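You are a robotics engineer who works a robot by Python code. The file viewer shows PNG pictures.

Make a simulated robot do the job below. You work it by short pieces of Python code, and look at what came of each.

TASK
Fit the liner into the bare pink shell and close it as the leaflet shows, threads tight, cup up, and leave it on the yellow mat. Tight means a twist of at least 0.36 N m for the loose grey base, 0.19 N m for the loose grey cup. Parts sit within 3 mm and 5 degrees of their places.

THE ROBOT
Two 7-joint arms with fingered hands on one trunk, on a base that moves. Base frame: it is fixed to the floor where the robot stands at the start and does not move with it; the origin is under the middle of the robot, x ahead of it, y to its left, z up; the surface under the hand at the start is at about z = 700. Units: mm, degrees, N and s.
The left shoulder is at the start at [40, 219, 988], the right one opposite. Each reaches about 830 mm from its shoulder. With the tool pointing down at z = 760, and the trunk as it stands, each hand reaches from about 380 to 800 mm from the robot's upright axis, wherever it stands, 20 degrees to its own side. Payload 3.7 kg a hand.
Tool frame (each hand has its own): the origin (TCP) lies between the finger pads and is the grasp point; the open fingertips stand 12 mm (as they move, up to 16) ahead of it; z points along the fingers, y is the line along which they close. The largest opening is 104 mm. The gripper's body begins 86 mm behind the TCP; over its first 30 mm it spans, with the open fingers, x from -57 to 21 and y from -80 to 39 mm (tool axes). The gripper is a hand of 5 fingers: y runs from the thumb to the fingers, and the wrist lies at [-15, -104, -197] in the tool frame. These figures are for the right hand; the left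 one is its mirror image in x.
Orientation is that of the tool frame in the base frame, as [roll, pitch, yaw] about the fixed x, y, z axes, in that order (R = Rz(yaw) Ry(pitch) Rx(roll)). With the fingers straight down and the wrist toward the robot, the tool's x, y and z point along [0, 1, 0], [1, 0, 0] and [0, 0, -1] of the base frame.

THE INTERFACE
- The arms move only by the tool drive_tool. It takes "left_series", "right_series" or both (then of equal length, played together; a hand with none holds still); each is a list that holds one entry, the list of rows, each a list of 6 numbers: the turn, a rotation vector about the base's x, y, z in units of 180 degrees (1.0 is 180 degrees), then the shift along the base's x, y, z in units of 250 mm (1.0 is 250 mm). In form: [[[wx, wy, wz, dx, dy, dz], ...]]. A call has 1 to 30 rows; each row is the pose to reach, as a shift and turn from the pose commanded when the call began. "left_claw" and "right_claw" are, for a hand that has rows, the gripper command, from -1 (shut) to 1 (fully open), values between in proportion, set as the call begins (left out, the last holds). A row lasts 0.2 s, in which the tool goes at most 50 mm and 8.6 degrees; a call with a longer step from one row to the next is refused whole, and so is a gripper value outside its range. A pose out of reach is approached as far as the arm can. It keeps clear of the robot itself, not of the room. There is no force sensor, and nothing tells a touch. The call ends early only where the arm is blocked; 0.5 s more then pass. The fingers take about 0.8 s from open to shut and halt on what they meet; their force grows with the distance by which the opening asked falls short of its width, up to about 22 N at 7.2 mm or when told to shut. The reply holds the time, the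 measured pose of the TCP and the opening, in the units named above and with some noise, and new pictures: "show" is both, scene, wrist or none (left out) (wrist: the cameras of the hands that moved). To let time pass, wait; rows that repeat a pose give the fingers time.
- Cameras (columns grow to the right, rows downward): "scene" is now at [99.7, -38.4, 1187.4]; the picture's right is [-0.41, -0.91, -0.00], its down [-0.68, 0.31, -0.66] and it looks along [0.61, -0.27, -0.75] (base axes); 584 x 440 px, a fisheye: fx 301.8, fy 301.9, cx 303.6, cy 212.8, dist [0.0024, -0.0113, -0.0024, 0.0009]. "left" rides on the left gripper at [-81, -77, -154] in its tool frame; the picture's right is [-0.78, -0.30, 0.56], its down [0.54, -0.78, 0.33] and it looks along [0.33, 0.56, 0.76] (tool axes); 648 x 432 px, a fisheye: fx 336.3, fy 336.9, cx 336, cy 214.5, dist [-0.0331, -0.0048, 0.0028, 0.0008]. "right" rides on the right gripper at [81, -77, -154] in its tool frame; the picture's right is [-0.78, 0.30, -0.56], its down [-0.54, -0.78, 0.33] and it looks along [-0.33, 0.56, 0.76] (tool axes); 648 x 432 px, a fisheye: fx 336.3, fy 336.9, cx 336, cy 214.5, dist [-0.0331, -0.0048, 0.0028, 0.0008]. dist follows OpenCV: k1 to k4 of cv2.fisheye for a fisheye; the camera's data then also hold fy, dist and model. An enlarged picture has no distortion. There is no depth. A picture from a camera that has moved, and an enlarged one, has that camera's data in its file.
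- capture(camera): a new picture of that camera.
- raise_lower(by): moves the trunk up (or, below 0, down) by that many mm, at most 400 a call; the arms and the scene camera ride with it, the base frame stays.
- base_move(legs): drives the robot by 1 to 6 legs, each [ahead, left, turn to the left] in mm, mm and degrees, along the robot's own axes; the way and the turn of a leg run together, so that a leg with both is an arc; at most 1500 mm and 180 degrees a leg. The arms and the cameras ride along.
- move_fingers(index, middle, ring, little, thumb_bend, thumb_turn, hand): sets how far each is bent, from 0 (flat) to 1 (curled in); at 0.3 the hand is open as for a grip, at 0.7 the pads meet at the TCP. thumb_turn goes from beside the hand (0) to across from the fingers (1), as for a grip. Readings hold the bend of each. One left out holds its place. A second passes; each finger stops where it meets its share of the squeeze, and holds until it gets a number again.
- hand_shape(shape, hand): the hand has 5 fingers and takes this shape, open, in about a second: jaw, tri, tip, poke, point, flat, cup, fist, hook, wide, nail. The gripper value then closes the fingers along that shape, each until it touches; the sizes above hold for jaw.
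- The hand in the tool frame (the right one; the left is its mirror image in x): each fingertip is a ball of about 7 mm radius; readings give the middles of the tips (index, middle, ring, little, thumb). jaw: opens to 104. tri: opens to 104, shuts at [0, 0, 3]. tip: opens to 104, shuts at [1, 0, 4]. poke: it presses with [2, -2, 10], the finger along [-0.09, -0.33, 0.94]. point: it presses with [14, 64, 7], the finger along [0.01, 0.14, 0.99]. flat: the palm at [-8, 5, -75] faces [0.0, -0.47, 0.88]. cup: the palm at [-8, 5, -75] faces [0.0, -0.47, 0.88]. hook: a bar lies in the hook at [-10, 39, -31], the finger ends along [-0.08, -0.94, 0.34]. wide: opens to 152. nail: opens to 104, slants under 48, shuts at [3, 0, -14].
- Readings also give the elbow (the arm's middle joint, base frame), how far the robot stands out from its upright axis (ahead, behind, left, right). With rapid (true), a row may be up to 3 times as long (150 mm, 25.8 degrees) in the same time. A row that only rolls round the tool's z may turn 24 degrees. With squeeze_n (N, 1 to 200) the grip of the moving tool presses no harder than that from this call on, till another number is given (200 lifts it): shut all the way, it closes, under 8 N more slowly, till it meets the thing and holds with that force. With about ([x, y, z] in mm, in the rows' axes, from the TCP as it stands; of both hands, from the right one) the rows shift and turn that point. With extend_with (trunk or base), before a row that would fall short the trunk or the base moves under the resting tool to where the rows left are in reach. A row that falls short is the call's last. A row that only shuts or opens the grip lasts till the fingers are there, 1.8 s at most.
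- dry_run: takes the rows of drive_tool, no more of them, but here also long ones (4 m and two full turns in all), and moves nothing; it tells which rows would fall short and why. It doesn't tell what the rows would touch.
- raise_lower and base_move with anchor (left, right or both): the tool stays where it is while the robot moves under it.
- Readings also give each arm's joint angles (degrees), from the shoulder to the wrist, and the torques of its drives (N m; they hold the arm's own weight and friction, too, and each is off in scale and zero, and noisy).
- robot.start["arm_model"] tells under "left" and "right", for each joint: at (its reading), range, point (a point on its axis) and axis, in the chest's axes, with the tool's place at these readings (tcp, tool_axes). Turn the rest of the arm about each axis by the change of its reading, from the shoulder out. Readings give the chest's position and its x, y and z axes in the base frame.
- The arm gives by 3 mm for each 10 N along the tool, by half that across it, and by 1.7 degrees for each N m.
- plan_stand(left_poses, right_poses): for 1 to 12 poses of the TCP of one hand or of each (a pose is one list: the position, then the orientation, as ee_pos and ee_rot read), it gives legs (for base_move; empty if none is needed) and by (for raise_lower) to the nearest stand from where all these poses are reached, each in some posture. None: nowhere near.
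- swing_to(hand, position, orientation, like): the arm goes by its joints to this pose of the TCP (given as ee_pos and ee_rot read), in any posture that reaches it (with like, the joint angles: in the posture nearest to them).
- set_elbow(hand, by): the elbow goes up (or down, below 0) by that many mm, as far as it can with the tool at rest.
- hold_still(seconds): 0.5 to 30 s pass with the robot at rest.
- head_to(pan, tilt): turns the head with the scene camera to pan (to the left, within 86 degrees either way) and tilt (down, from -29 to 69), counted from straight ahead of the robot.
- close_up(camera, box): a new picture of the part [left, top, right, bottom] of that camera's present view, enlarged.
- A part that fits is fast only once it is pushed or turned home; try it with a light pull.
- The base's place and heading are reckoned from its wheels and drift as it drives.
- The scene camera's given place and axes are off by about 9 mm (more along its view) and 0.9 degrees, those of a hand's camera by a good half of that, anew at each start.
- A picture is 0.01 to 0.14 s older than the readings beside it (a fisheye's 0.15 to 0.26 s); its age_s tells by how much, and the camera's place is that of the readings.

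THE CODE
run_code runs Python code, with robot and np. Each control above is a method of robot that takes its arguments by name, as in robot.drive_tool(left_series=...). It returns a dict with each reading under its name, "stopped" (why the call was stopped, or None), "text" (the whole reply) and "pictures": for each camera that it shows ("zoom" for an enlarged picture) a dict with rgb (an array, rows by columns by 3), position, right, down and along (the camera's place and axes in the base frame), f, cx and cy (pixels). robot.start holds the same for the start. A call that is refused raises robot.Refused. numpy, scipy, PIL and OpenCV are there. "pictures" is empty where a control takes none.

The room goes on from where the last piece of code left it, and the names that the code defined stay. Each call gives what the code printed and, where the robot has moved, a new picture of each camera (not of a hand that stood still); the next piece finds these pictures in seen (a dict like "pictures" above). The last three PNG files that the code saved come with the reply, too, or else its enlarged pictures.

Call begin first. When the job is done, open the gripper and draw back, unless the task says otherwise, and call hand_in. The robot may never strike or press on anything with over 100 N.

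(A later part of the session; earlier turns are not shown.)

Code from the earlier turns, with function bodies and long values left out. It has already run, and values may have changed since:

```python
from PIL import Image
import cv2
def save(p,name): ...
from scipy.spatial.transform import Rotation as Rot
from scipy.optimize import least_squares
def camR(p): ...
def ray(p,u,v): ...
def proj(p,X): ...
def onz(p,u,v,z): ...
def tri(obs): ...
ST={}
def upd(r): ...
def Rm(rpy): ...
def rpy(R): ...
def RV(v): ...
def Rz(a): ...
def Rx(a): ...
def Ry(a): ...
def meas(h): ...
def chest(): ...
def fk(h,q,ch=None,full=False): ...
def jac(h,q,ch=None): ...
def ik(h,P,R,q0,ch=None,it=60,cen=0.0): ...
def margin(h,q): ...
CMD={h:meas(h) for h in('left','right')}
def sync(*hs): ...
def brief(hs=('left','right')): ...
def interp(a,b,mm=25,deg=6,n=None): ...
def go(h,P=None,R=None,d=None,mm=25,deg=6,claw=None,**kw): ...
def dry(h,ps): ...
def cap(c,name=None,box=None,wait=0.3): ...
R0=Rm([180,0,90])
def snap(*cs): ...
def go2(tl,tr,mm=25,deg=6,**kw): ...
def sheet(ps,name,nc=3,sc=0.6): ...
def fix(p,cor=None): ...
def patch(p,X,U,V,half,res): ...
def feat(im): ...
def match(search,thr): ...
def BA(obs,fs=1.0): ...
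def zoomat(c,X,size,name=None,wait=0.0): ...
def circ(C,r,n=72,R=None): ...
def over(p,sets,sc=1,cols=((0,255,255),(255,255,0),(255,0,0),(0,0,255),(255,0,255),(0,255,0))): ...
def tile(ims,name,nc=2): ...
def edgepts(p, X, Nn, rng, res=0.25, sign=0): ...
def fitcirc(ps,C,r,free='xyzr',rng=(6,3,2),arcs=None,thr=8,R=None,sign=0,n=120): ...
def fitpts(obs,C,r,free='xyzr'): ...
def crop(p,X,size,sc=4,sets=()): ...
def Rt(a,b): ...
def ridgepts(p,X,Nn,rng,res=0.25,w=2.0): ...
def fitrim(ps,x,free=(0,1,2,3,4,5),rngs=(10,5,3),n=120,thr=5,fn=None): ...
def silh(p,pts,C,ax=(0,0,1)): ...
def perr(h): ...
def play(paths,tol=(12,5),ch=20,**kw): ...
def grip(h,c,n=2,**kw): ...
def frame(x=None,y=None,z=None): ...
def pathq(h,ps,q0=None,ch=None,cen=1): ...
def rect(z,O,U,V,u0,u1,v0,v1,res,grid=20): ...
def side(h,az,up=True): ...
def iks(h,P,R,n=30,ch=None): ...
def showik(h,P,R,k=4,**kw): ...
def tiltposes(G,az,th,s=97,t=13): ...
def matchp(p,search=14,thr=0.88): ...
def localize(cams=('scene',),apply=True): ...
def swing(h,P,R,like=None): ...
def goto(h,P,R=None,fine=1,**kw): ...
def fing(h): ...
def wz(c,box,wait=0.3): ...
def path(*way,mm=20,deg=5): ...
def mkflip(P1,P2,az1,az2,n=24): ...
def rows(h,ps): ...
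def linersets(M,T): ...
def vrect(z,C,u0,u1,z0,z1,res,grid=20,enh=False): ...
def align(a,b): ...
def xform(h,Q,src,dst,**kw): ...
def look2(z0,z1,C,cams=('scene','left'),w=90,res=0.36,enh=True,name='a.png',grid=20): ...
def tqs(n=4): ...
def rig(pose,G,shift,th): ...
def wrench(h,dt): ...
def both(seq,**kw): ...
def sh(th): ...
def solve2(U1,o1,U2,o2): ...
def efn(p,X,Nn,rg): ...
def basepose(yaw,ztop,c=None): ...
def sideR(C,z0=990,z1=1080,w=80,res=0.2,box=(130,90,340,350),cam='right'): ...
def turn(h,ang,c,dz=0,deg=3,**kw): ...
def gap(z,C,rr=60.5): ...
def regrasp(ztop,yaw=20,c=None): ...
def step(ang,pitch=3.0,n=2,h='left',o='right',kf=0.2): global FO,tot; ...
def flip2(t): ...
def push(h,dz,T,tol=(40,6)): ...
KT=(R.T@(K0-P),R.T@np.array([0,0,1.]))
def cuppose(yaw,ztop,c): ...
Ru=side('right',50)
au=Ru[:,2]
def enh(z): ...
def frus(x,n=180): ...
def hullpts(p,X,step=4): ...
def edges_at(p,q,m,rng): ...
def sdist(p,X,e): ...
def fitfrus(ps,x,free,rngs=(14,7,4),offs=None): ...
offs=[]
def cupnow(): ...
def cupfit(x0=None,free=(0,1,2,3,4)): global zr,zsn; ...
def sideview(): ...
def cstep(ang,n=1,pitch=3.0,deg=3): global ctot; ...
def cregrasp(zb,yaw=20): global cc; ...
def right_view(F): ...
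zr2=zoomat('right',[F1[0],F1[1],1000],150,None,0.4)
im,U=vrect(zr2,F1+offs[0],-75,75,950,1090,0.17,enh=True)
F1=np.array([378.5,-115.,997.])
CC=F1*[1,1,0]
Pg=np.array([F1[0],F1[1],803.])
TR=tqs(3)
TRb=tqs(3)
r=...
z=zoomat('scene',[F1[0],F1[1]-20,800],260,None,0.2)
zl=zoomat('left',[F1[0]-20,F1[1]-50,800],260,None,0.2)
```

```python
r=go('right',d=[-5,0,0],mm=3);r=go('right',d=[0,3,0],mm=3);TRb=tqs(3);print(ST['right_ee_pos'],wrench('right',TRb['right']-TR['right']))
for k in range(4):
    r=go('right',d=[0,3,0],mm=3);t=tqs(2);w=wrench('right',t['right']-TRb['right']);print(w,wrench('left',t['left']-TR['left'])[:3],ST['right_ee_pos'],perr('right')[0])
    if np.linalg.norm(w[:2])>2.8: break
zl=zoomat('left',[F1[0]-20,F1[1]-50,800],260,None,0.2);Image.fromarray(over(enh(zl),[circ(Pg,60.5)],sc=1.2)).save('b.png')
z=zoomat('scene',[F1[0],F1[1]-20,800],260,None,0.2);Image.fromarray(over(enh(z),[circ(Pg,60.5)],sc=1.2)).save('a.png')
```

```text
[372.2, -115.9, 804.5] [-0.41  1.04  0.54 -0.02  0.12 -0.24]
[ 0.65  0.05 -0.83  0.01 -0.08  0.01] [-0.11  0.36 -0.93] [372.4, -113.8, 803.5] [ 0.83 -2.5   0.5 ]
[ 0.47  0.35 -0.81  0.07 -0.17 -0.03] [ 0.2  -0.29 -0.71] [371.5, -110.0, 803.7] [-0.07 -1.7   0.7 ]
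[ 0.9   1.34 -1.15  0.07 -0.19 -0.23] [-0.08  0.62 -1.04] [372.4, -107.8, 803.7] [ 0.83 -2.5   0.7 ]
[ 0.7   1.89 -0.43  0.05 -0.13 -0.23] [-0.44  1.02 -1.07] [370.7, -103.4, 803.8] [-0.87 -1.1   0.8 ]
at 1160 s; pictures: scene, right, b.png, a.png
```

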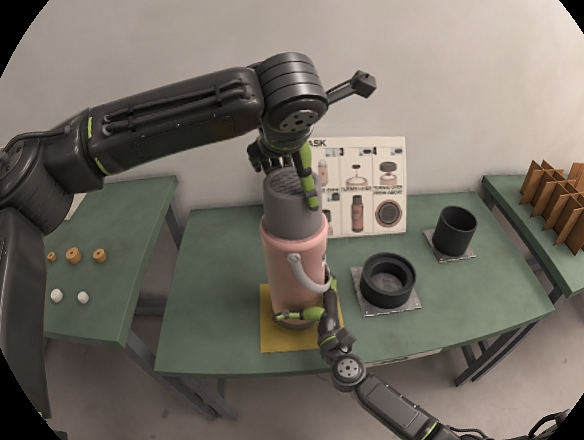

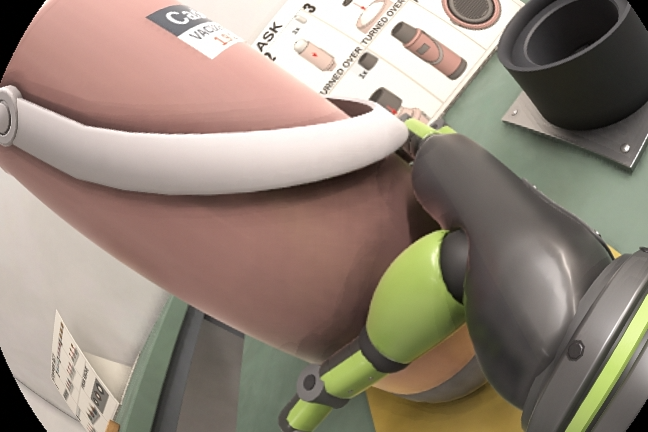

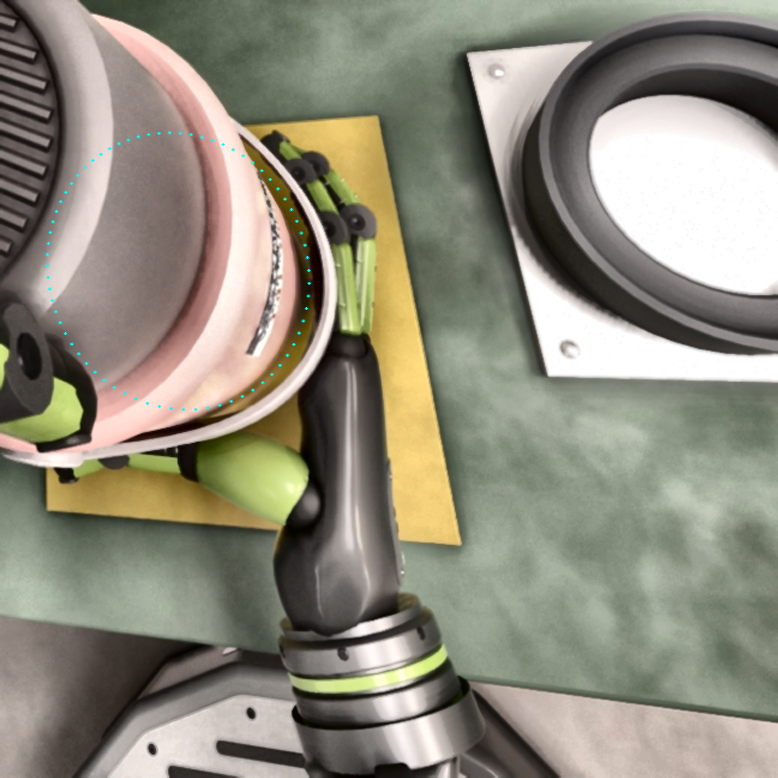

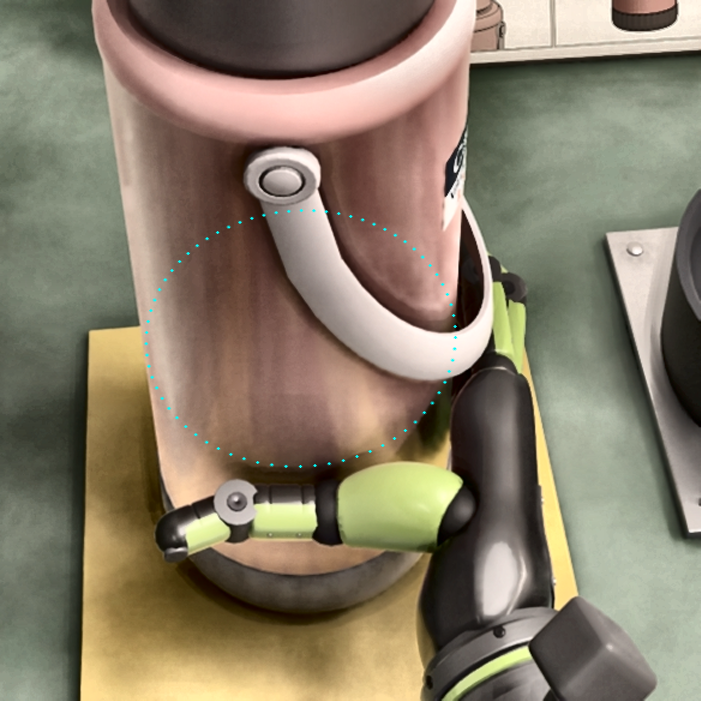

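```python
r=go('right',d=[1.5,0,0],mm=3);TRb=tqs(3);TR0=TRb['right'];print(wrench('right',TR0-TR['right']))
for c in (0.88,0.76,0.64,0.5,-1):
    r=grip('right',c,4);t=tqs(2);fing('right');w=wrench('right',t['right']-TR0);print(c,w,wrench('left',t['left']-TR['left'])[:3],perr('right')[0],perr('left')[0])
    if np.linalg.norm(w[:2])>7: break
z=zoomat('scene',[F1[0],F1[1]-20,800],260,None,0.2);Image.fromarray(over(enh(z),[circ(Pg,60.5)],sc=1.2)).save('a.png')
zl=zoomat('left',[F1[0]-20,F1[1]-50,800],260,None,0.2);Image.fromarray(over(enh(zl),[circ(Pg,60.5)],sc=1.2)).save('b.png')
```

```text
[ 1.37  3.04  0.03  0.02  0.06 -0.52]
right w 145.3 [0.19, 0.19, 0.19, 0.08, 0.0, 1.0] [[5.9, 76.8, -10.6], [-10.8, 79.5, -10.6], [-28.3, 74.9, -8.9], [-43.9, 71.7, -30.7], [0.7, -78.0, -11.2]]
0.88 [ 1.74  1.31  0.12  0.16 -0.03  0.12] [-1.18  0.12 -0.96] [ 0.23 -3.1   1.1 ] [2.21 1.   0.09]
right w 145.3 [0.19, 0.19, 0.19, 0.08, 0.0, 1.0] [[5.9, 76.8, -10.6], [-10.8, 79.5, -10.6], [-28.3, 74.9, -8.9], [-43.9, 71.7, -30.7], [0.7, -78.0, -11.2]]
0.76 [ 2.68  1.89 -0.64  0.23 -0.16  0.1 ] [-0.78 -0.25 -0.71] [ 0.13 -3.1   1.1 ] [2.11 1.   0.09]
right w 145.3 [0.19, 0.19, 0.19, 0.08, 0.0, 1.0] [[5.9, 76.8, -10.6], [-10.8, 79.5, -10.6], [-28.3, 74.9, -8.9], [-43.9, 71.7, -30.7], [0.7, -78.0, -11.2]]
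0.64 [ 2.01  1.69 -0.22  0.16 -0.06  0.08] [-1.33  0.45 -1.  ] [ 0.23 -3.1   1.1 ] [ 2.11  1.   -0.01]
right w 145.3 [0.19, 0.19, 0.19, 0.08, 0.0, 1.0] [[5.9, 76.8, -10.6], [-10.8, 79.5, -10.6], [-28.3, 74.9, -8.9], [-43.9, 71.7, -30.7], [0.7, -78.0, -11.2]]
0.5 [ 2.03  2.06 -0.47  0.2  -0.14 -0.02] [-0.29 -1.41 -0.52] [ 0.23 -3.1   1.  ] [2.01 0.9  0.09]
right w 145.3 [0.19, 0.19, 0.19, 0.08, 0.0, 1.0] [[5.9, 76.8, -10.6], [-10.8, 79.5, -10.6], [-28.3, 74.9, -8.9], [-43.9, 71.7, -30.7], [0.7, -78.0, -11.2]]
-1 [ 1.99  1.58 -0.28  0.16 -0.05  0.1 ] [-0.85 -0.54 -0.55] [ 0.23 -3.1   1.1 ] [2.01 0.9  0.09]
at 1173 s; pictures: scene, right, a.png, b.png
```

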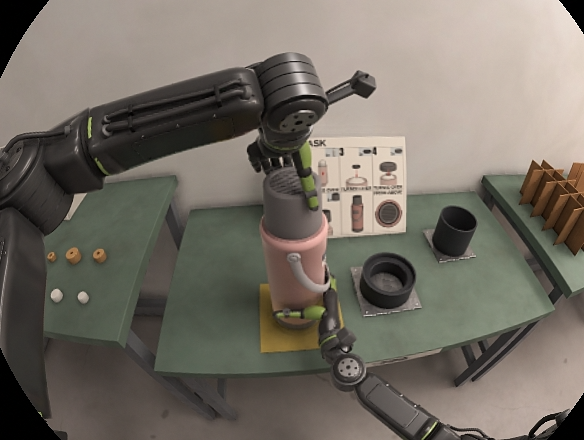

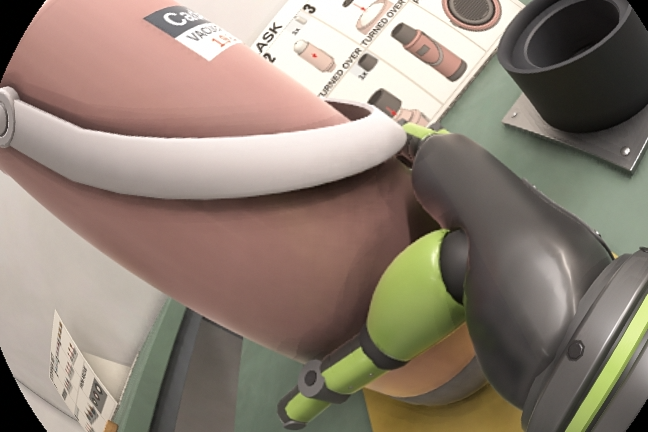

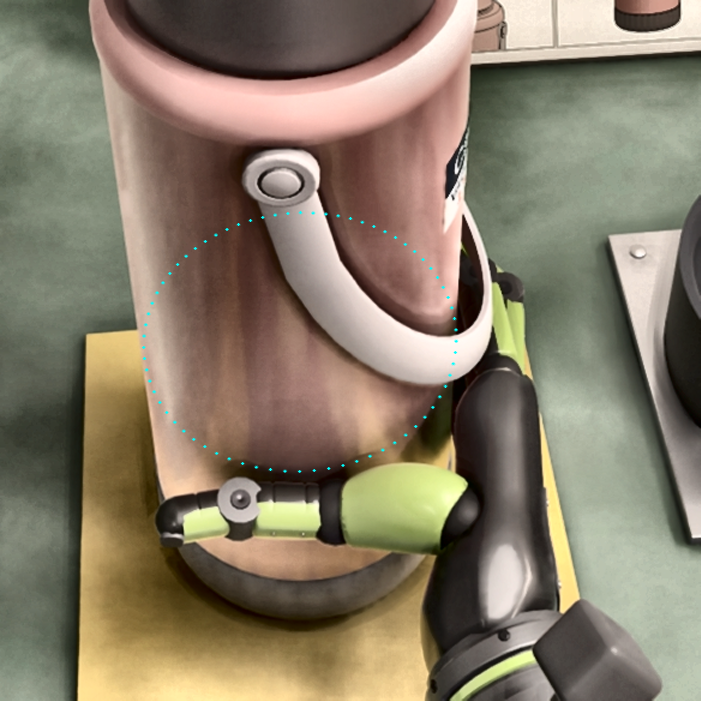

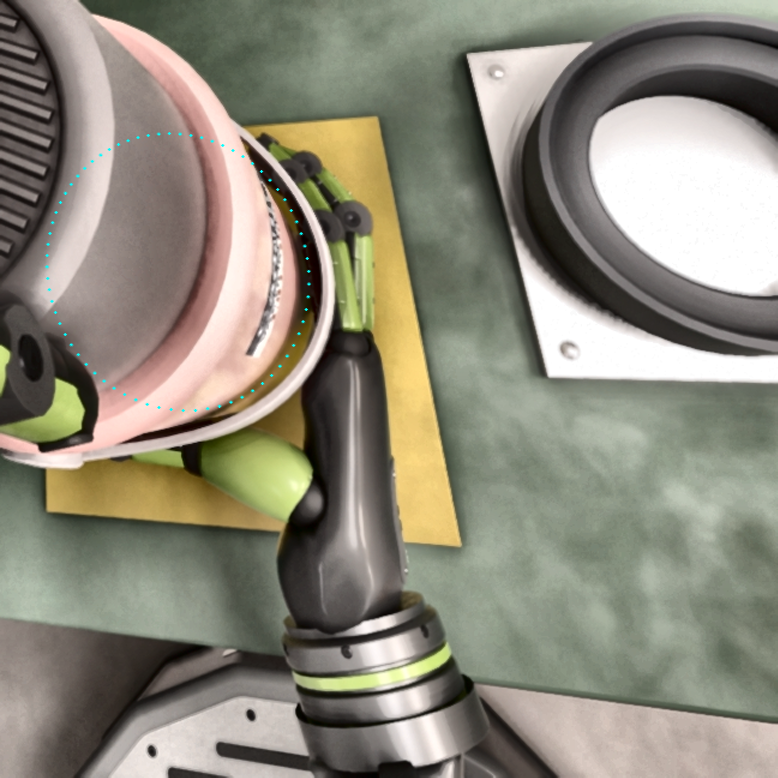

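```python
def axis_now(zb=1002.):
    z=zoomat('scene',[CC[0],CC[1],1020],190,None,0.2)
    x,q=fitfrus([z],np.r_[CC[0]-4,CC[1],zb,0,0,51.05,47.06,79.9],(0,1),offs=[offs[1]],rngs=(14,7,4));return x[:2]+[4.0,-0.5]
print(axis_now(),axis_now());fing('left')
def gray(p): return cv2.cvtColor(p['rgb'],cv2.COLOR_RGB2GRAY).astype(np.float32)
ref=gray(cap('right',wait=0.2))
def slip():
    g=gray(cap('right',wait=0.0));o=[]
    for (a,b,c,d) in ((160,12,235,55),(470,20,530,100)):
        m=cv2.matchTemplate(g[max(0,b-12):d+45,a-45:c+45],ref[b:d,a:c],cv2.TM_CCOEFF_NORMED);_,v,_,l=cv2.minMaxLoc(m);o.append((l[0]-45,l[1]-min(b,12),round(v,2)))
    return o
TR1=tqs(3)['right']
CC=np.array([377.5,-115.2,0.]);C=CC+[0,0,997];cc=CC-perr('left')[0]*[1,1,0]*0.5
for k in range(10):
    t7,bad=cstep(8);s=slip();print('      slip',s)
    if bad or t7<-0.08 or np.hypot(*s[0][:2])>6: break
```

```text
[ 375.69 -115.02] [ 375.68 -115.  ]
left w 90.9 [0.42, 0.4, 0.41, 0.3, 0.34, 0.98] [[-5.8, 43.3, 3.9], [10.7, 47.1, 3.9], [26.8, 45.0, 0.0], [43.6, 59.0, -21.5], [0.0, -58.0, 1.4]]
 338 yaw   12.3 t5-7 [-0.09  0.09  0.07] right F [ 0.3 -0.3  0.1] Mz 0.04 err [2.3 1.8 2.1] [0.2 0.1 0.3] [-0.  -0.2  0.2] w 90.9
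      slip [(-1, 1, 0.96), (0, 0, 1.0)]
 346 yaw    4.2 t5-7 [-0.29  0.27  0.06] right F [-2.3 -0.6  2.2] Mz 0.09 err [1.  0.7 0.4] [0.2 0.1 0.2] [ 0.2 -0.3  0.1] w 90.8
      slip [(-1, 1, 0.95), (0, 0, 0.99)]
 354 yaw   -3.7 t5-7 [-0.22  0.36  0.01] right F [-1.1  1.3  1.5] Mz 0.27 err [2.7 1.1 1.3] [0.4 0.1 0.3] [ 0.1 -0.2  0.2] w 90.8
      slip [(-5, 6, 0.93), (-1, 0, 1.0)]
at 1179 s; pictures: scene, right, left, 1813_zoom.png, 1815_zoom.png
```

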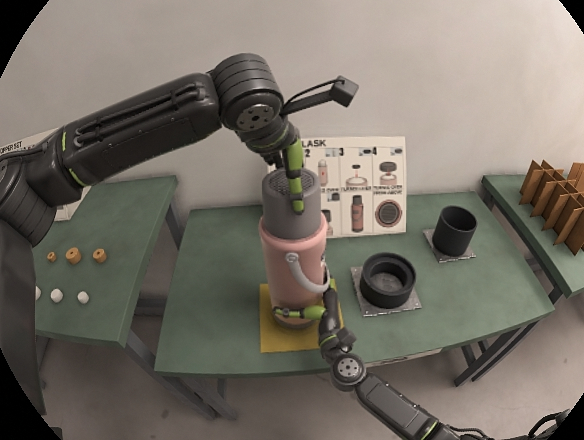

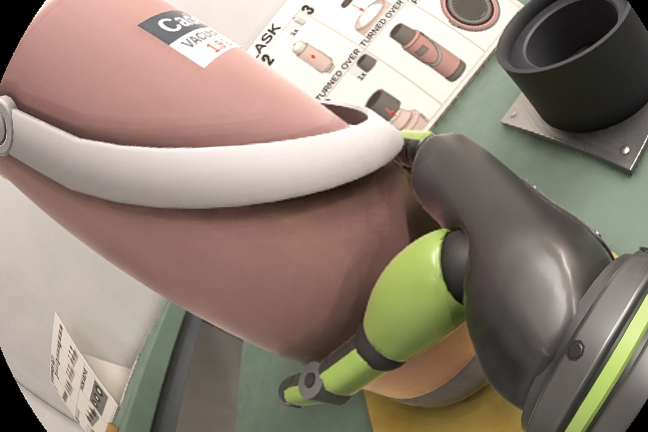

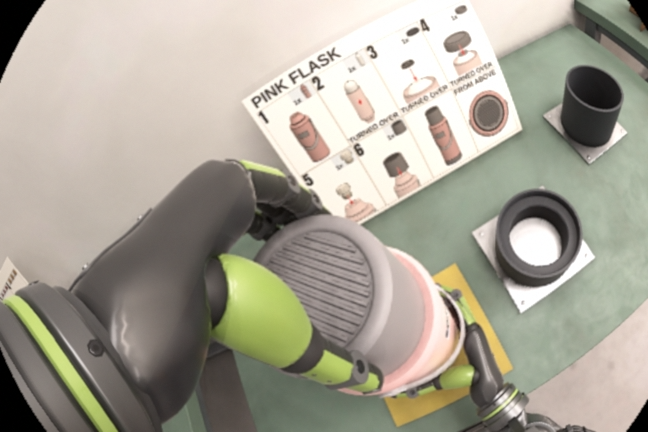

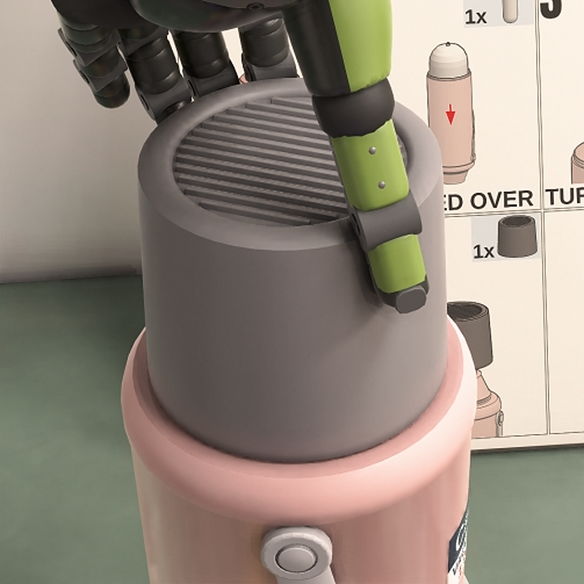

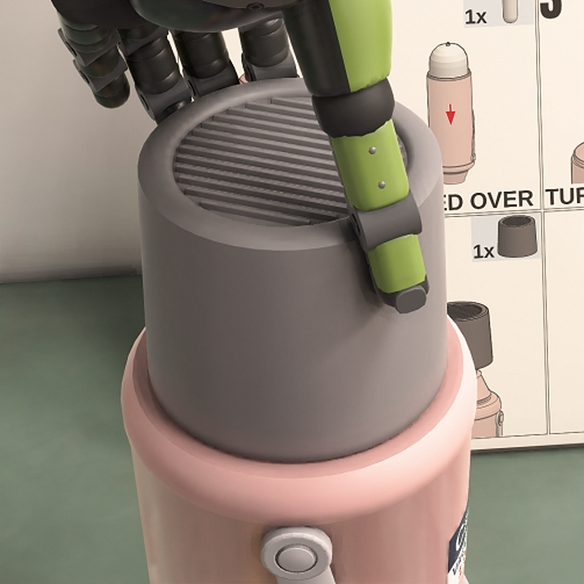

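```python
fing('right');fing('left')
ref=gray(cap('right',wait=0.2))
def slip():
    g=gray(cap('right',wait=0.0));o=[]
    for (a,b,c,d) in ((155,18,230,62),(470,20,530,100)):
        m=cv2.matchTemplate(g[max(0,b-12):d+45,a-45:c+45],ref[b:d,a:c],cv2.TM_CCOEFF_NORMED);_,v,_,l=cv2.minMaxLoc(m);o.append((l[0]-45,l[1]-min(b,12),round(v,2)))
    return o
CC=np.array([377.,-115.0,0.]);cc=CC-np.array([1.5,1.,0])
for k in range(10):
    t7,bad=cstep(6,n=2);s=slip();print('      slip',s,ST['right_width'],ST['right_bend'])
    if bad or t7<-0.12 or np.hypot(*s[0][:2])>8: break
```

```text
right w 129.9 [0.23, 0.24, 0.24, 0.12, 0.0, 1.0] [[5.6, 70.9, -5.3], [-10.6, 71.1, -3.7], [-27.1, 69.8, -5.7], [-44.4, 70.1, -29.6], [0.4, -69.1, -4.7]]
left w 90.8 [0.42, 0.4, 0.41, 0.3, 0.34, 0.98] [[-5.8, 43.3, 3.9], [10.3, 45.7, 3.6], [27.2, 44.6, 1.6], [43.6, 59.0, -21.5], [-0.4, -58.8, 2.1]]
 360 yaw   -9.3 t5-7 [-0.12  0.55 -0.01] right F [-2.2  2.5 -0.8] Mz 0.06 err [1.6 0.5 0. ] [0.2 0.3 0.6] [ 0.3 -0.4  0.2] w 90.5
      slip [(-4, 4, 0.92), (0, 0, 0.99)] 125.1 [0.24, 0.25, 0.25, 0.14, 0.0, 1.0]
 366 yaw  -15.6 t5-7 [-0.3   0.77 -0.06] right F [-3.6  2.8  0.5] Mz -0.02 err [1.9 1.2 1. ] [ 0.4 -0.   0.4] [ 0.1 -0.3 -0.1] w 89.6
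      slip [(-8, 10, 0.84), (0, 1, 0.99)] 123.4 [0.26, 0.26, 0.26, 0.17, 0.04, 0.98]
at 1183 s; pictures: scene, right, left
```

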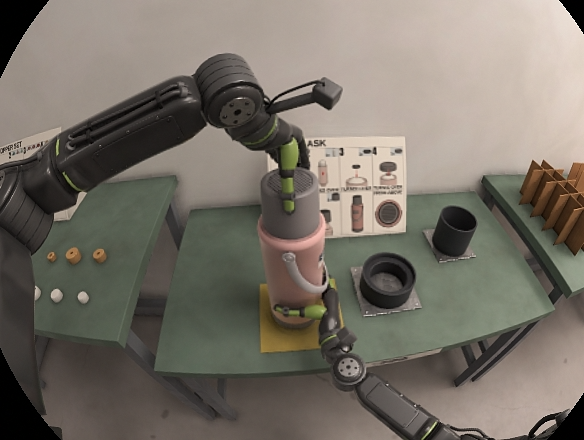

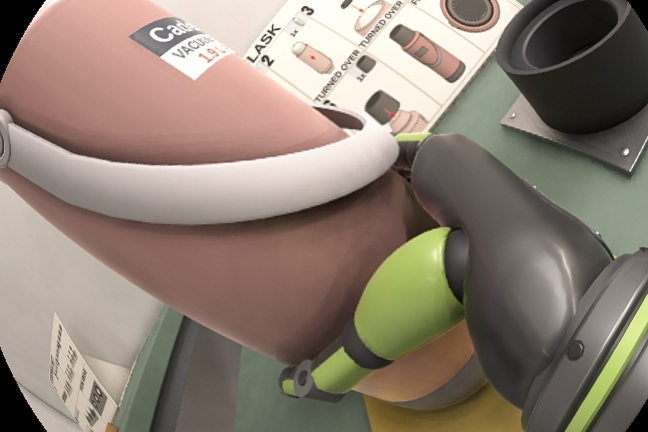

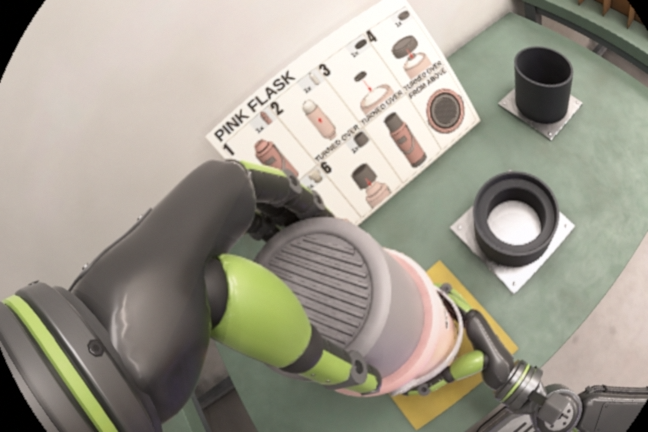

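```python
tl=tqs(3)
r=grip('right',0.65,3);r=grip('right',0.8,3);r=grip('right',1,3);t2=tqs(2)
r=grip('left',0.35,3);r=grip('left',0.5,3);r=grip('left',0.9,3);to=tqs(3)
print(tl['left'][4:],t2['left'][4:],to['left'][4:]);print(wrench('left',tl['left']-to['left']),wrench('right',tl['right']-to['right']))
CC=np.array([378.,-110,0]);print(axis_now(),axis_now())
```

```text
[-0.29  0.76 -0.  ] [-0.34  0.54  0.16] [-0.62  0.53  0.13]
[-0.59 -1.22 -3.73 -0.23 -0.2  -0.23] [-1.34  4.98  0.98  0.15  0.16  0.15]
[ 376.99 -109.66] [ 376.99 -109.66]
at 1196 s; pictures: scene, right, left, 1855_zoom.png, 1857_zoom.png
```

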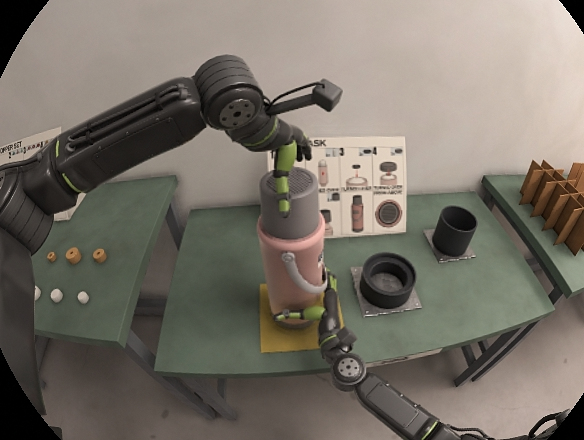

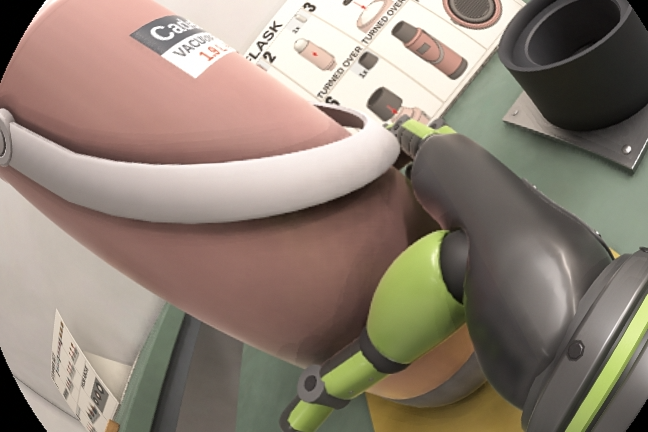

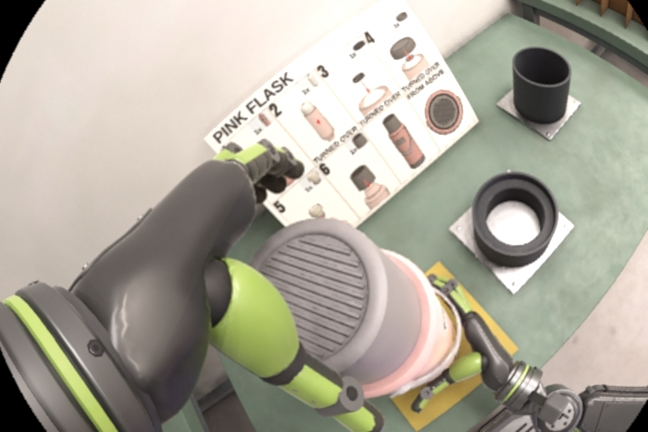

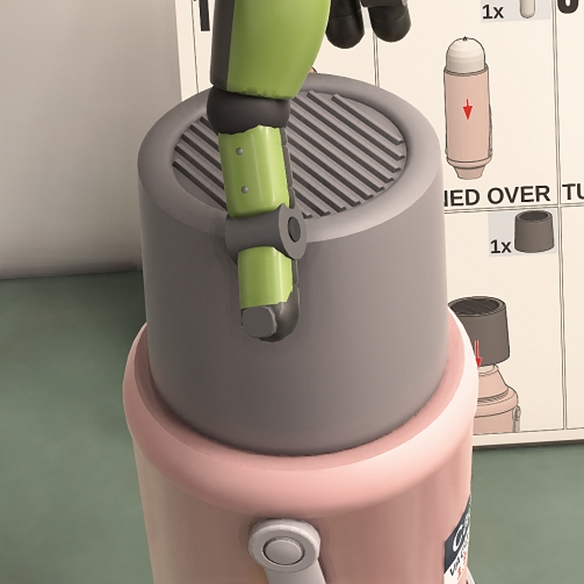

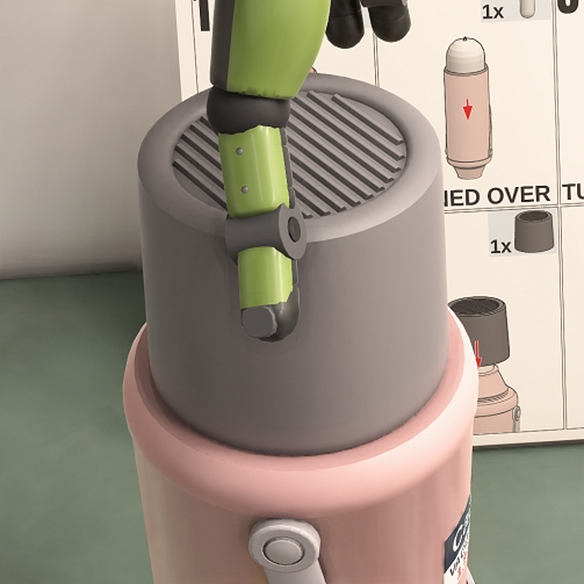

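```python
F2=np.array([377.5,-109.7,997.]);sync()
r=grip('left',1,1);r=go('left',d=[0,0,75],mm=15)
r=go('right',d=-au*25+Ru[:,1]*4,mm=8);r=go('right',d=-au*95+Ru[:,1]*4,mm=15);r=go('right',d=-au*20+[0,0,122],mm=20)
zr3=zoomat('right',[F2[0],F2[1],1000],150,None,0.4)
im,U=vrect(zr3,F2+offs[0],-75,75,950,1050,0.17,enh=True);Image.fromarray(im).save('a.png')
RL=side('left',-50);aL=RL[:,2];print(RL)
PL=np.array([F2[0],F2[1],805.])
A=CMD['left'];B=(np.array([340,120,1140.]),A[1]);Cq=(PL-aL*190+[0,0,150],RL);D=(PL-aL*130,RL);E=(PL,RL)
print(dry('left',path(A,B,Cq,D,E,mm=60,deg=14)))
def rcup(yaw,ztop,c):
    R=Rz(yaw)@R0@Ry(11);return np.array([c[0],c[1],ztop])-R@(KT[0]*[-1,1,1]),R
A=CMD['right'];B=(A[0]+[0,-80,120],A[1]);Cq=(np.array([340,-290,1140.]),rcup(60,1160,F2)[1]);
print(dry('right',path(A,B,Cq,rcup(60,1160,F2),rcup(60,1081,F2),rcup(20,1081,F2),rcup(-20,1081,F2),mm=60,deg=14)))
```

```text
[[ 0.    0.77  0.64]
 [ 0.    0.64 -0.77]
 [-1.    0.    0.  ]]
left hand would fall short: row 10, 11, 12, 18 (row 10: joint 4 at its end (1 is at the shoulder); short by 6.0 mm and 3.0 degrees; another posture of the arm reaches the last pose; with extend_with the robot looks for a place from which the rows are in reach)
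left fingertips at the last pose, as now bent (base frame): [[431.0, -46.0, 811.0], [432.0, -47.0, 794.0], [430.0, -43.0, 778.0], [412.0, -31.0, 759.0], [302.0, -151.0, 805.0]]
every row is in reach
right fingertips at the last pose, as now bent (base frame): [[458.0, -128.0, 1080.0], [453.0, -144.0, 1075.0], [448.0, -160.0, 1076.0], [435.0, -179.0, 1093.0], [299.0, -77.0, 1079.0]]
at 1203 s; pictures: scene, right, left, a.png
```

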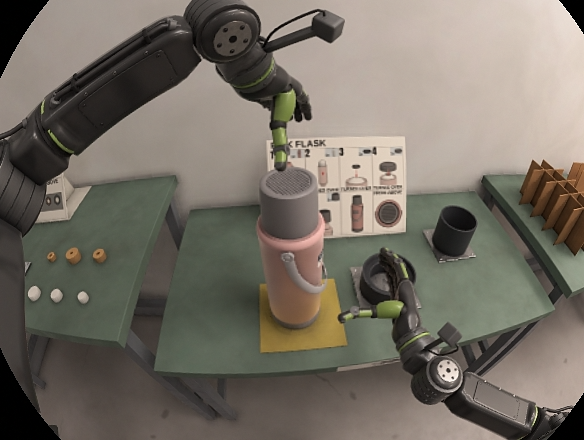

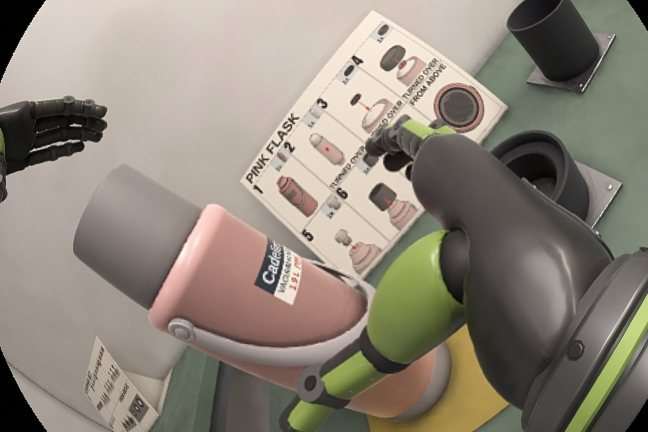

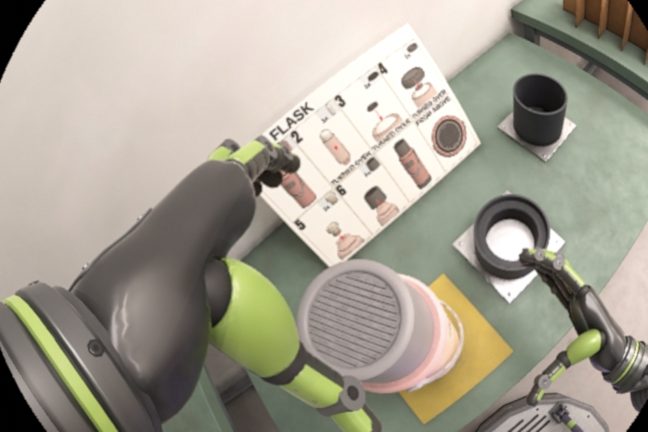

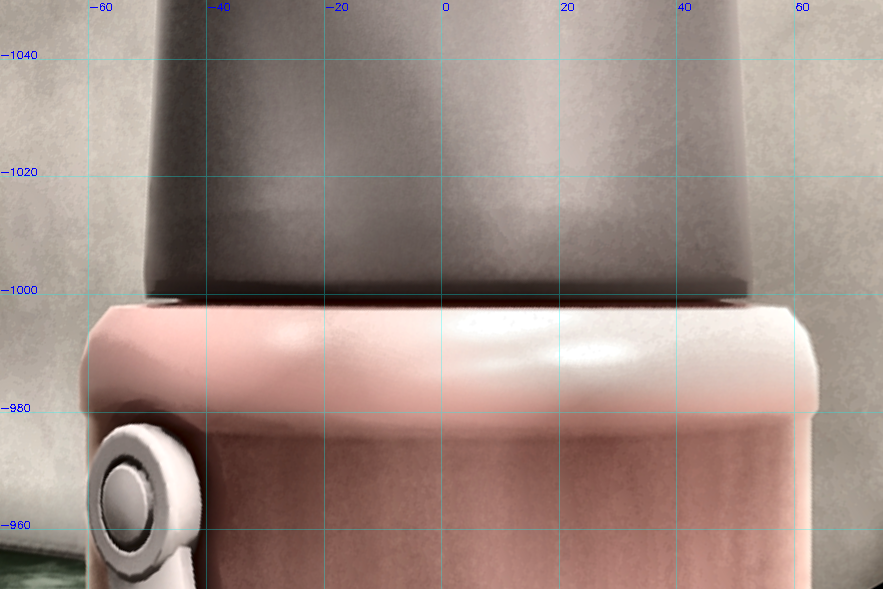

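```python
A=CMD['left']
for az in (-50,-60,-70):
    RL=side('left',az);aL=RL[:,2]
    B=(np.array([360,120,1140.]),A[1]);Cq=(np.array([370,110,930.]),RL);D=(PL-aL*135,RL);E=(PL+aL*8,RL)
    print(az,dry('left',path(A,B,Cq,D,E,mm=60,deg=14)))
    print(robot.plan_stand(left_poses=[list(map(float,np.r_[p,rpy(R)])) for p,R in (D,E)])['text'])
```

```text
-50 left hand would fall short: row 18 (row 18: the arm would meet the robot's body; short by 7.0 mm and 0.0 degrees; another posture of the arm reaches the last pose; with extend_with the robot looks for a place from which the rows are in reach)
left fingertips at the last pose, as now bent (base frame): [[436.0, -52.0, 811.0], [437.0, -53.0, 794.0], [435.0, -49.0, 778.0], [417.0, -37.0, 759.0], [308.0, -157.0, 805.0]]
legs: []
by: -100.0
-60 every row is in reach
left fingertips at the last pose, as now bent (base frame): [[446.0, -63.0, 811.0], [446.0, -64.0, 794.0], [445.0, -60.0, 778.0], [429.0, -45.0, 759.0], [300.0, -144.0, 805.0]]
legs: []
by: 0.0
-70 every row is in reach
left fingertips at the last pose, as now bent (base frame): [[453.0, -76.0, 811.0], [453.0, -77.0, 794.0], [452.0, -73.0, 778.0], [440.0, -55.0, 759.0], [296.0, -130.0, 805.0]]
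legs: []
by: 0.0
at 1203 s; pictures: scene
```

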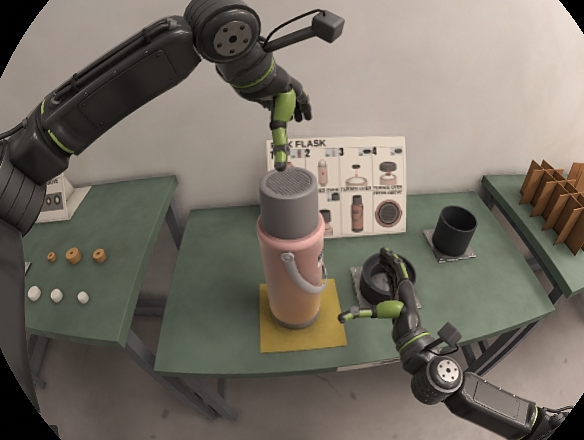

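```python
RL=side('left',-65);aL=RL[:,2];sync()
A=CMD['left'];B=(np.array([360,120,1140.]),A[1]);Cq=(np.array([365,115,930.]),RL);D=(PL-aL*140,RL)
print(dry('left',path(A,B,Cq,D,(PL+aL*8,RL),mm=60,deg=14)))
r=play({'left':path(A,B,Cq,D,mm=25,deg=6)});print(r['bad'],ST['left_ee_pos'],ST['left_joint angles'],ST['left_elbow'])
if not r['bad']:
    A=CMD['right'];B=(A[0]+[0,-80,120],A[1]);Cq=(np.array([340,-300,1150.]),rcup(55,1160,F2)[1])
    r=play({'right':path(A,B,Cq,rcup(55,1160,F2),mm=25,deg=6)});print(r['bad'],ST['right_ee_pos'],ST['right_joint angles'])
```

```text
every row is in reach
left fingertips at the last pose, as now bent (base frame): [[449.0, -70.0, 811.0], [450.0, -71.0, 794.0], [449.0, -67.0, 778.0], [435.0, -50.0, 759.0], [298.0, -138.0, 804.0]]
False [317.1, 16.4, 805.5] [-6.2, 27.5, -24.3, 101.1, 8.3, 6.5, 103.7] [-122.4, 274.1, 842.0]
STOP None [(array([ -7.8 , -48.78,   1.79]), array([ 0.18, -0.25,  0.14]))]
True [364.0, -155.0, 1146.8] [-64.0, 146.4, 88.0, 77.8, 123.6, -70.5, -5.2]
at 1220 s; pictures: scene, right, left
```

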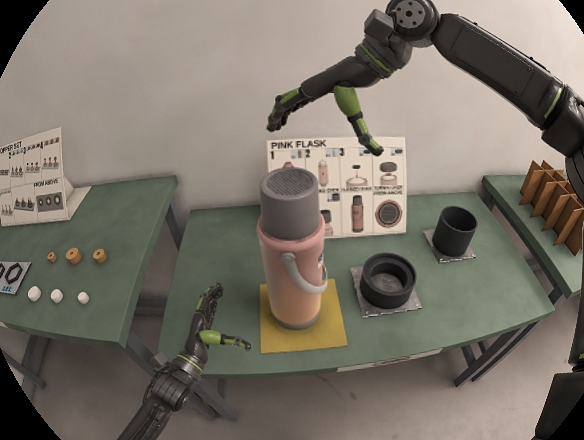

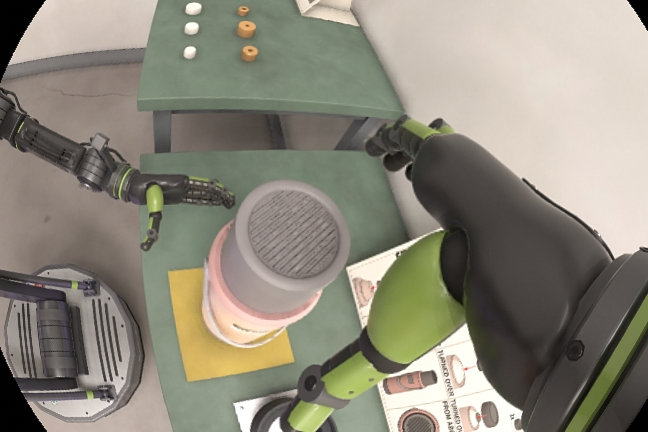

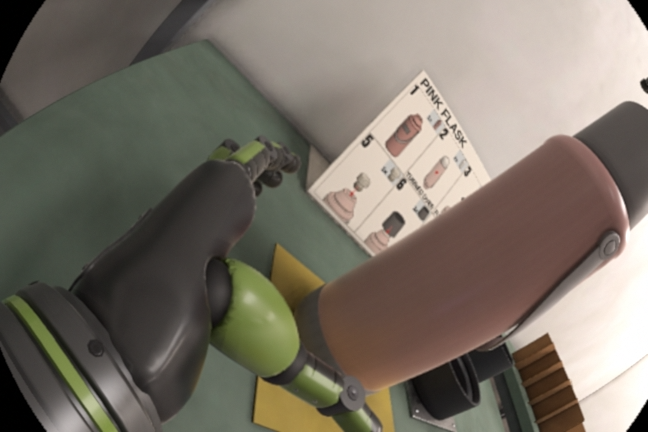

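```python
print(r['text'])
print([j['range'] for j in robot.start['arm_model']['right']['joints']] if 'joints' in robot.start['arm_model']['right'] else robot.start['arm_model']['right'])
sync('right');A=CMD['right']
for y0 in (55,35,20):
    print(y0,dry('right',path(A,rcup(y0,1150,F2),rcup(y0,1081,F2),rcup(y0-35,1081,F2),rcup(y0-70,1081,F2),mm=30,deg=8)))
```

```text
time: 1219.9
left_ee_pos: [316.9, 16.3, 803.5]
left_ee_rot: [160.4, 89.9, 95.1]
left_width: 151.3
left_shape: wide
left_bend: [0.14, 0.16, 0.12, 0.0, 0.0, 1.0]
left_fingertips: [[-5.8, 82.5, -13.6], [11.6, 82.8, -12.8], [27.3, 84.1, -16.9], [46.2, 78.6, -37.8], [0.4, -82.9, -15.5]]
left_joint angles: [-6.3, 27.4, -24.3, 100.8, 8.2, 6.8, 103.6]
left_joint torques: [6.99, 3.74, 2.31, 5.19, -0.12, 1.05, 0.03]
left_elbow: [-119.1, 273.6, 841.9]
right_ee_pos: [364.0, -155.0, 1146.8]
right_ee_rot: [179.7, -10.9, 145.2]
right_width: 151.6
right_shape: wide
right_bend: [0.14, 0.16, 0.13, 0.0, 0.0, 1.0]
right_fingertips: [[6.2, 81.7, -14.1], [-11.5, 83.5, -13.8], [-27.5, 83.8, -17.8], [-45.4, 77.6, -38.2], [-0.4, -84.1, -15.2]]
right_joint angles: [-64.0, 146.4, 88.0, 77.8, 123.6, -70.5, -5.2]
right_joint torques: [15.85, 0.77, 6.19, -2.78, 0.48, 0.98, 0.07]
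right_elbow: [139.5, -462.1, 1247.3]
right hand out of reach, approached as far as the arm can: row 13 (row 13: joint 2 at its end (1 is at the shoulder); short by 25.0 mm and 0.0 degrees)
right joints allow a turn about the tool's z of: [20.0, 0.0]
trunk travel left (down, up): [-365.0, 106.0]
robot x, y, heading: [-149.6, -80.5, 0.2]
stands out: [610.0, 365.0, 432.0, 446.0]
chest position: [-147.8, -83.2, 1128.5]
chest axes: [[1.0, 0.0013, -0.001], [-0.0013, 1.0, 0.0], [0.001, 0.0, 1.0]]
head pan, tilt: [-5.0, 39.9]
{'at': [32.57, 117.98, 13.09, 108.47, 118.84, -88.25, 22.3], 'range': [[-66.0, 170.0], [-23.0, 147.0], [-147.0, 147.0], [2.0, 144.0], [-164.0, 164.0], [-115.0, 115.0], [-172.0, 172.0]], 'point': [[39.7, -148.4, 0.9], [39.7, -216.9, 1.1], [15.7, -300.9, 38.9], [-26.2, -494.6, 141.0], [44.4, -474.9, 202.7], [195.0, -398.8, 308.5], [228.1, -399.0, 264.6]], 'axis': [[0.0, -1.0, 0.0022], [-0.8426, -0.0012, -0.5386], [-0.2527, -0.8822, 0.3974], [-0.6541, 0.4584, 0.6017], [0.7563, 0.3818, 0.5313], [0.3034, -0.9241, 0.2323], [0.6024, -0.0028, -0.7982]], 'slides': [False, False, False, False, False, False, False], 'tcp': [299.6, -384.6, 111.2], 'tool_axes': [[-0.0005, 1.0, -0.0039], [1.0, 0.0005, 0.0008], [0.0008, -0.0039, -1.0]]}
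55 right hand would fall short: row 1, 2, 3, 4, 5, 6, 7, 8, 9, 10, 11, 12, 13, 14, 15 (row 1: joint 1, 2 at its end (1 is at the shoulder); short by 25.0 mm and 0.0 degrees; another posture of the arm reaches the last pose; with extend_with the robot looks for a place from which the rows are in reach)
right fingertips at the last pose, as now bent (base frame): [[459.0, -122.0, 1080.0], [456.0, -138.0, 1076.0], [452.0, -154.0, 1077.0], [441.0, -175.0, 1094.0], [297.0, -85.0, 1080.0]]
35 right hand would fall short: row 1, 2, 3, 4, 5, 6, 7, 8, 9, 10, 11, 12, 13, 14, 15, 16 (row 1: joint 1, 2 at its end (1 is at the shoulder); short by 10.0 mm and 3.0 degrees; another posture of the arm reaches the last pose; with extend_with the robot looks for a place from which the rows are in reach)
right fingertips at the last pose, as now bent (base frame): [[450.0, -149.0, 1080.0], [441.0, -163.0, 1076.0], [433.0, -177.0, 1077.0], [415.0, -192.0, 1094.0], [311.0, -59.0, 1080.0]]
20 right hand would fall short: row 2, 3, 4, 5, 6, 7, 8, 9, 10, 11, 12, 13, 14, 15, 16, 17, 18 (row 2: joint 2 at its end (1 is at the shoulder); short by 7.0 mm and 3.0 degrees; another posture of the arm reaches the last pose; with extend_with the robot looks for a place from which the rows are in reach)
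right fingertips at the last pose, as now bent (base frame): [[437.0, -166.0, 1080.0], [425.0, -178.0, 1076.0], [413.0, -189.0, 1077.0], [392.0, -199.0, 1094.0], [326.0, -43.0, 1080.0]]
at 1220 s; pictures: scene
```

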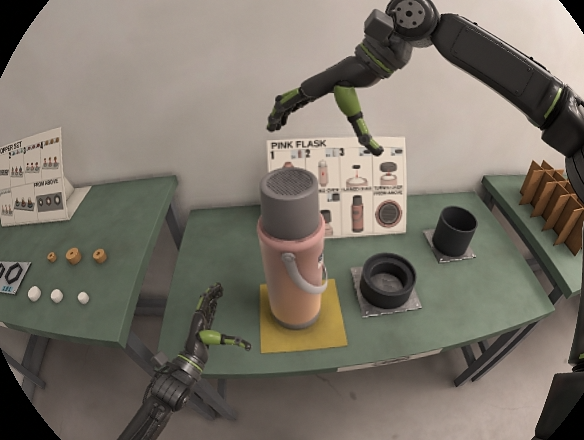

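```python
Rs=rcup(20,1150,F2)[1];Ps=np.array([340,-470,1190.])
print(dry('right',path(CMD['right'],(Ps,Rs),mm=40,deg=8)))
r=goto('right',Ps,Rs,mm=25,fine=0);print(r['bad'],ST['right_joint angles'])
if not r['bad']:
    try:
        r=swing('right',Ps,Rs,like=[85,45,-50,80,85,-95,20])
    except robot.Refused as e: print('refused',e)
print(ST['right_joint angles'],ST['right_elbow']);A=CMD['right']
for y0 in (55,):
    print(y0,dry('right',path(A,rcup(y0,1160,F2),rcup(y0,1081,F2),rcup(y0-35,1081,F2),rcup(y0-70,1081,F2),mm=30,deg=8)))
```

```text
every row is in reach
right fingertips at the last pose, as now bent (base frame): [[416.0, -439.0, 1204.0], [423.0, -455.0, 1200.0], [429.0, -470.0, 1201.0], [431.0, -493.0, 1218.0], [262.0, -502.0, 1204.0]]
False [-41.2, 116.7, 68.0, 73.2, 119.6, -82.1, -4.3]
right [340.0, -470.5, 1189.8] [-179.8, -11.0, 109.9] w 151.6 q [-20.2, 126.5, 29.2, 73.4, 141.9, -70.1, -14.7] tq [10.9, 9.94, 5.58, -3.68, 0.53, 0.85, 0.12]
[-20.2, 126.5, 29.2, 73.4, 141.9, -70.1, -14.7] [-22.7, -553.0, 1308.4]
55 right hand would fall short: row 12, 13, 14, 15, 16, 17, 18, 19, 20, 21, 22, 23, 24, 25, 26 (row 12: joint 2 at its end (1 is at the shoulder); short by 20.0 mm and 2.0 degrees; another posture of the arm reaches the last pose; with extend_with the robot looks for a place from which the rows are in reach)
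right fingertips at the last pose, as now bent (base frame): [[459.0, -121.0, 1081.0], [456.0, -137.0, 1077.0], [452.0, -153.0, 1078.0], [441.0, -173.0, 1095.0], [297.0, -84.0, 1081.0]]
at 1229 s; pictures: scene, right
```

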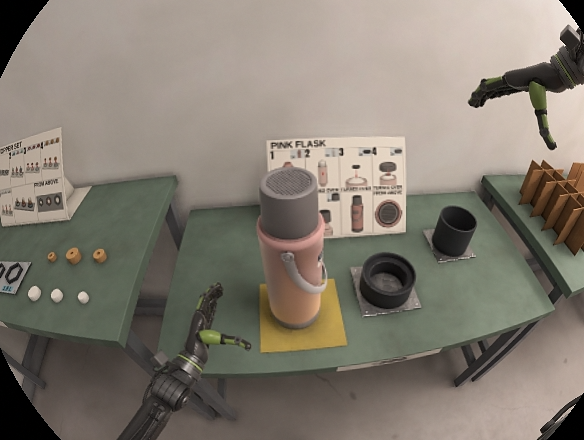

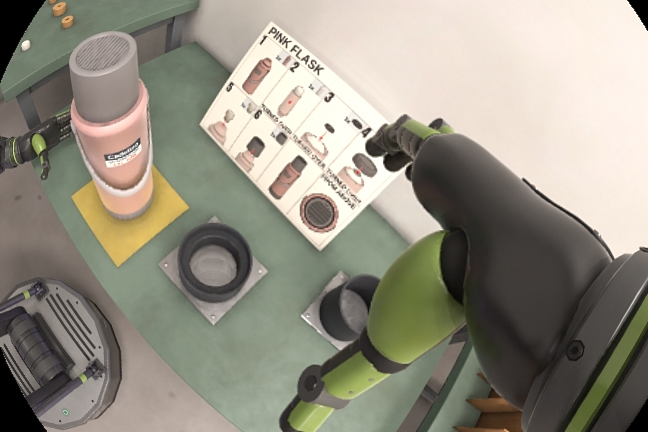

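```python
rng=np.array(robot.start['arm_model']['right']['range'])
def ik(h,P,R,q0,wq=0.02):
    q0=np.array(q0,float)
    def res(q):
        J,p,Rr=jac(h,q);return np.r_[p-P,3*Rot.from_matrix(Rr@R.T).as_rotvec(degrees=True),wq*(q-q0)]
    s=least_squares(res,np.clip(q0,rng[:,0]+3,rng[:,1]-3),bounds=(rng[:,0]+2,rng[:,1]-2));return s.x.round(1),np.abs(s.fun[:6]).max().round(1)
J,p,Rr=jac('right',ST['right_joint angles']);print(p)
for P,R in ((Ps,Rs),(np.array([370,-400,1170.]),Rs),(np.array([400,-350,1170.]),Rs),rcup(55,1160,F2),rcup(55,1081,F2),rcup(0,1081,F2)):
    print(P,ik('right',P,R,[95,20,-60,65,95,-95,0]))
```

```text
[ 340.43 -468.15 1191.33]
[ 340. -470. 1190.] (array([  99.7,   60.7,  -50.8,   73.5,   94.2, -100.7,    1.2]), np.float64(0.0))
[ 370. -400. 1170.] (array([ 96.4,  55.2, -52.1,  79.2,  91.7, -95.1,  10. ]), np.float64(0.0))
[ 400. -350. 1170.] (array([ 97.4,  47.4, -54.3,  76.3,  88.2, -92.9,  13.7]), np.float64(0.0))
[ 371.8  -106.22 1145.01] (array([ 95.2,  20.9, -56.1,  73.4,  94.6, -88.5,   4.1]), np.float64(0.0))
[ 371.8  -106.22 1066.01] (array([ 85.8,  24.8, -58.1,  82.1,  90.6, -81.8,   4.5]), np.float64(0.0))
[ 377.08 -103.04 1066.01] (array([ 86.6,  21.9, -61.1,  99. ,  57.6, -96.3,  70. ]), np.float64(0.0))
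at 1229 s; pictures: none, as the robot has not moved
```

```python
Pt=np.array([370,-420,1170.]);q,e=ik('right',Pt,Rs,[95,50,-55,75,92,-95,5]);print(q,e)
q0=np.array(ST['right_joint angles'])
for s in np.linspace(0,1,7):
    J,p,Rr=jac('right',q0+(q-q0)*s);print(p.round(0),Rr[:,2].round(2))
try:
    r=swing('right',Pt,Rs,like=q)
except robot.Refused as e: print('refused',e)
print(ST['right_joint angles'],ST['right_elbow']);A=CMD['right']
for y0 in (55,):
    print(y0,dry('right',path(A,rcup(y0,1160,F2),rcup(y0,1081,F2),rcup(y0-35,1081,F2),rcup(y0-70,1081,F2),mm=30,deg=8)))
```

```text
[ 96.9  56.4 -52.5  76.7  92.3 -95.4   6.7] 0.0
[ 340. -468. 1191.] [-0.07  0.18 -0.98]
[ 284. -568. 1190.] [ 0.01  0.25 -0.97]
[ 252. -615. 1150.] [ 0.04  0.36 -0.93]
[ 260. -608. 1105.] [ 0.02  0.45 -0.89]
[ 297. -561. 1088.] [-0.04  0.48 -0.88]
[ 341. -492. 1111.] [-0.09  0.39 -0.92]
[ 370. -420. 1170.] [-0.07  0.18 -0.98]
right [369.1, -421.3, 1169.5] [180.0, -11.4, 109.9] w 151.6 q [97.1, 56.3, -52.7, 76.8, 92.4, -95.3, 7.2] tq [13.16, -0.81, 5.32, 0.2, 0.28, 0.92, 0.12]
[97.1, 56.3, -52.7, 76.8, 92.4, -95.3, 7.2] [76.5, -556.4, 1165.4]
55 every row is in reach
right fingertips at the last pose, as now bent (base frame): [[460.0, -120.0, 1081.0], [457.0, -136.0, 1077.0], [453.0, -152.0, 1078.0], [442.0, -172.0, 1095.0], [298.0, -83.0, 1081.0]]
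at 1234 s; pictures: scene, right
```

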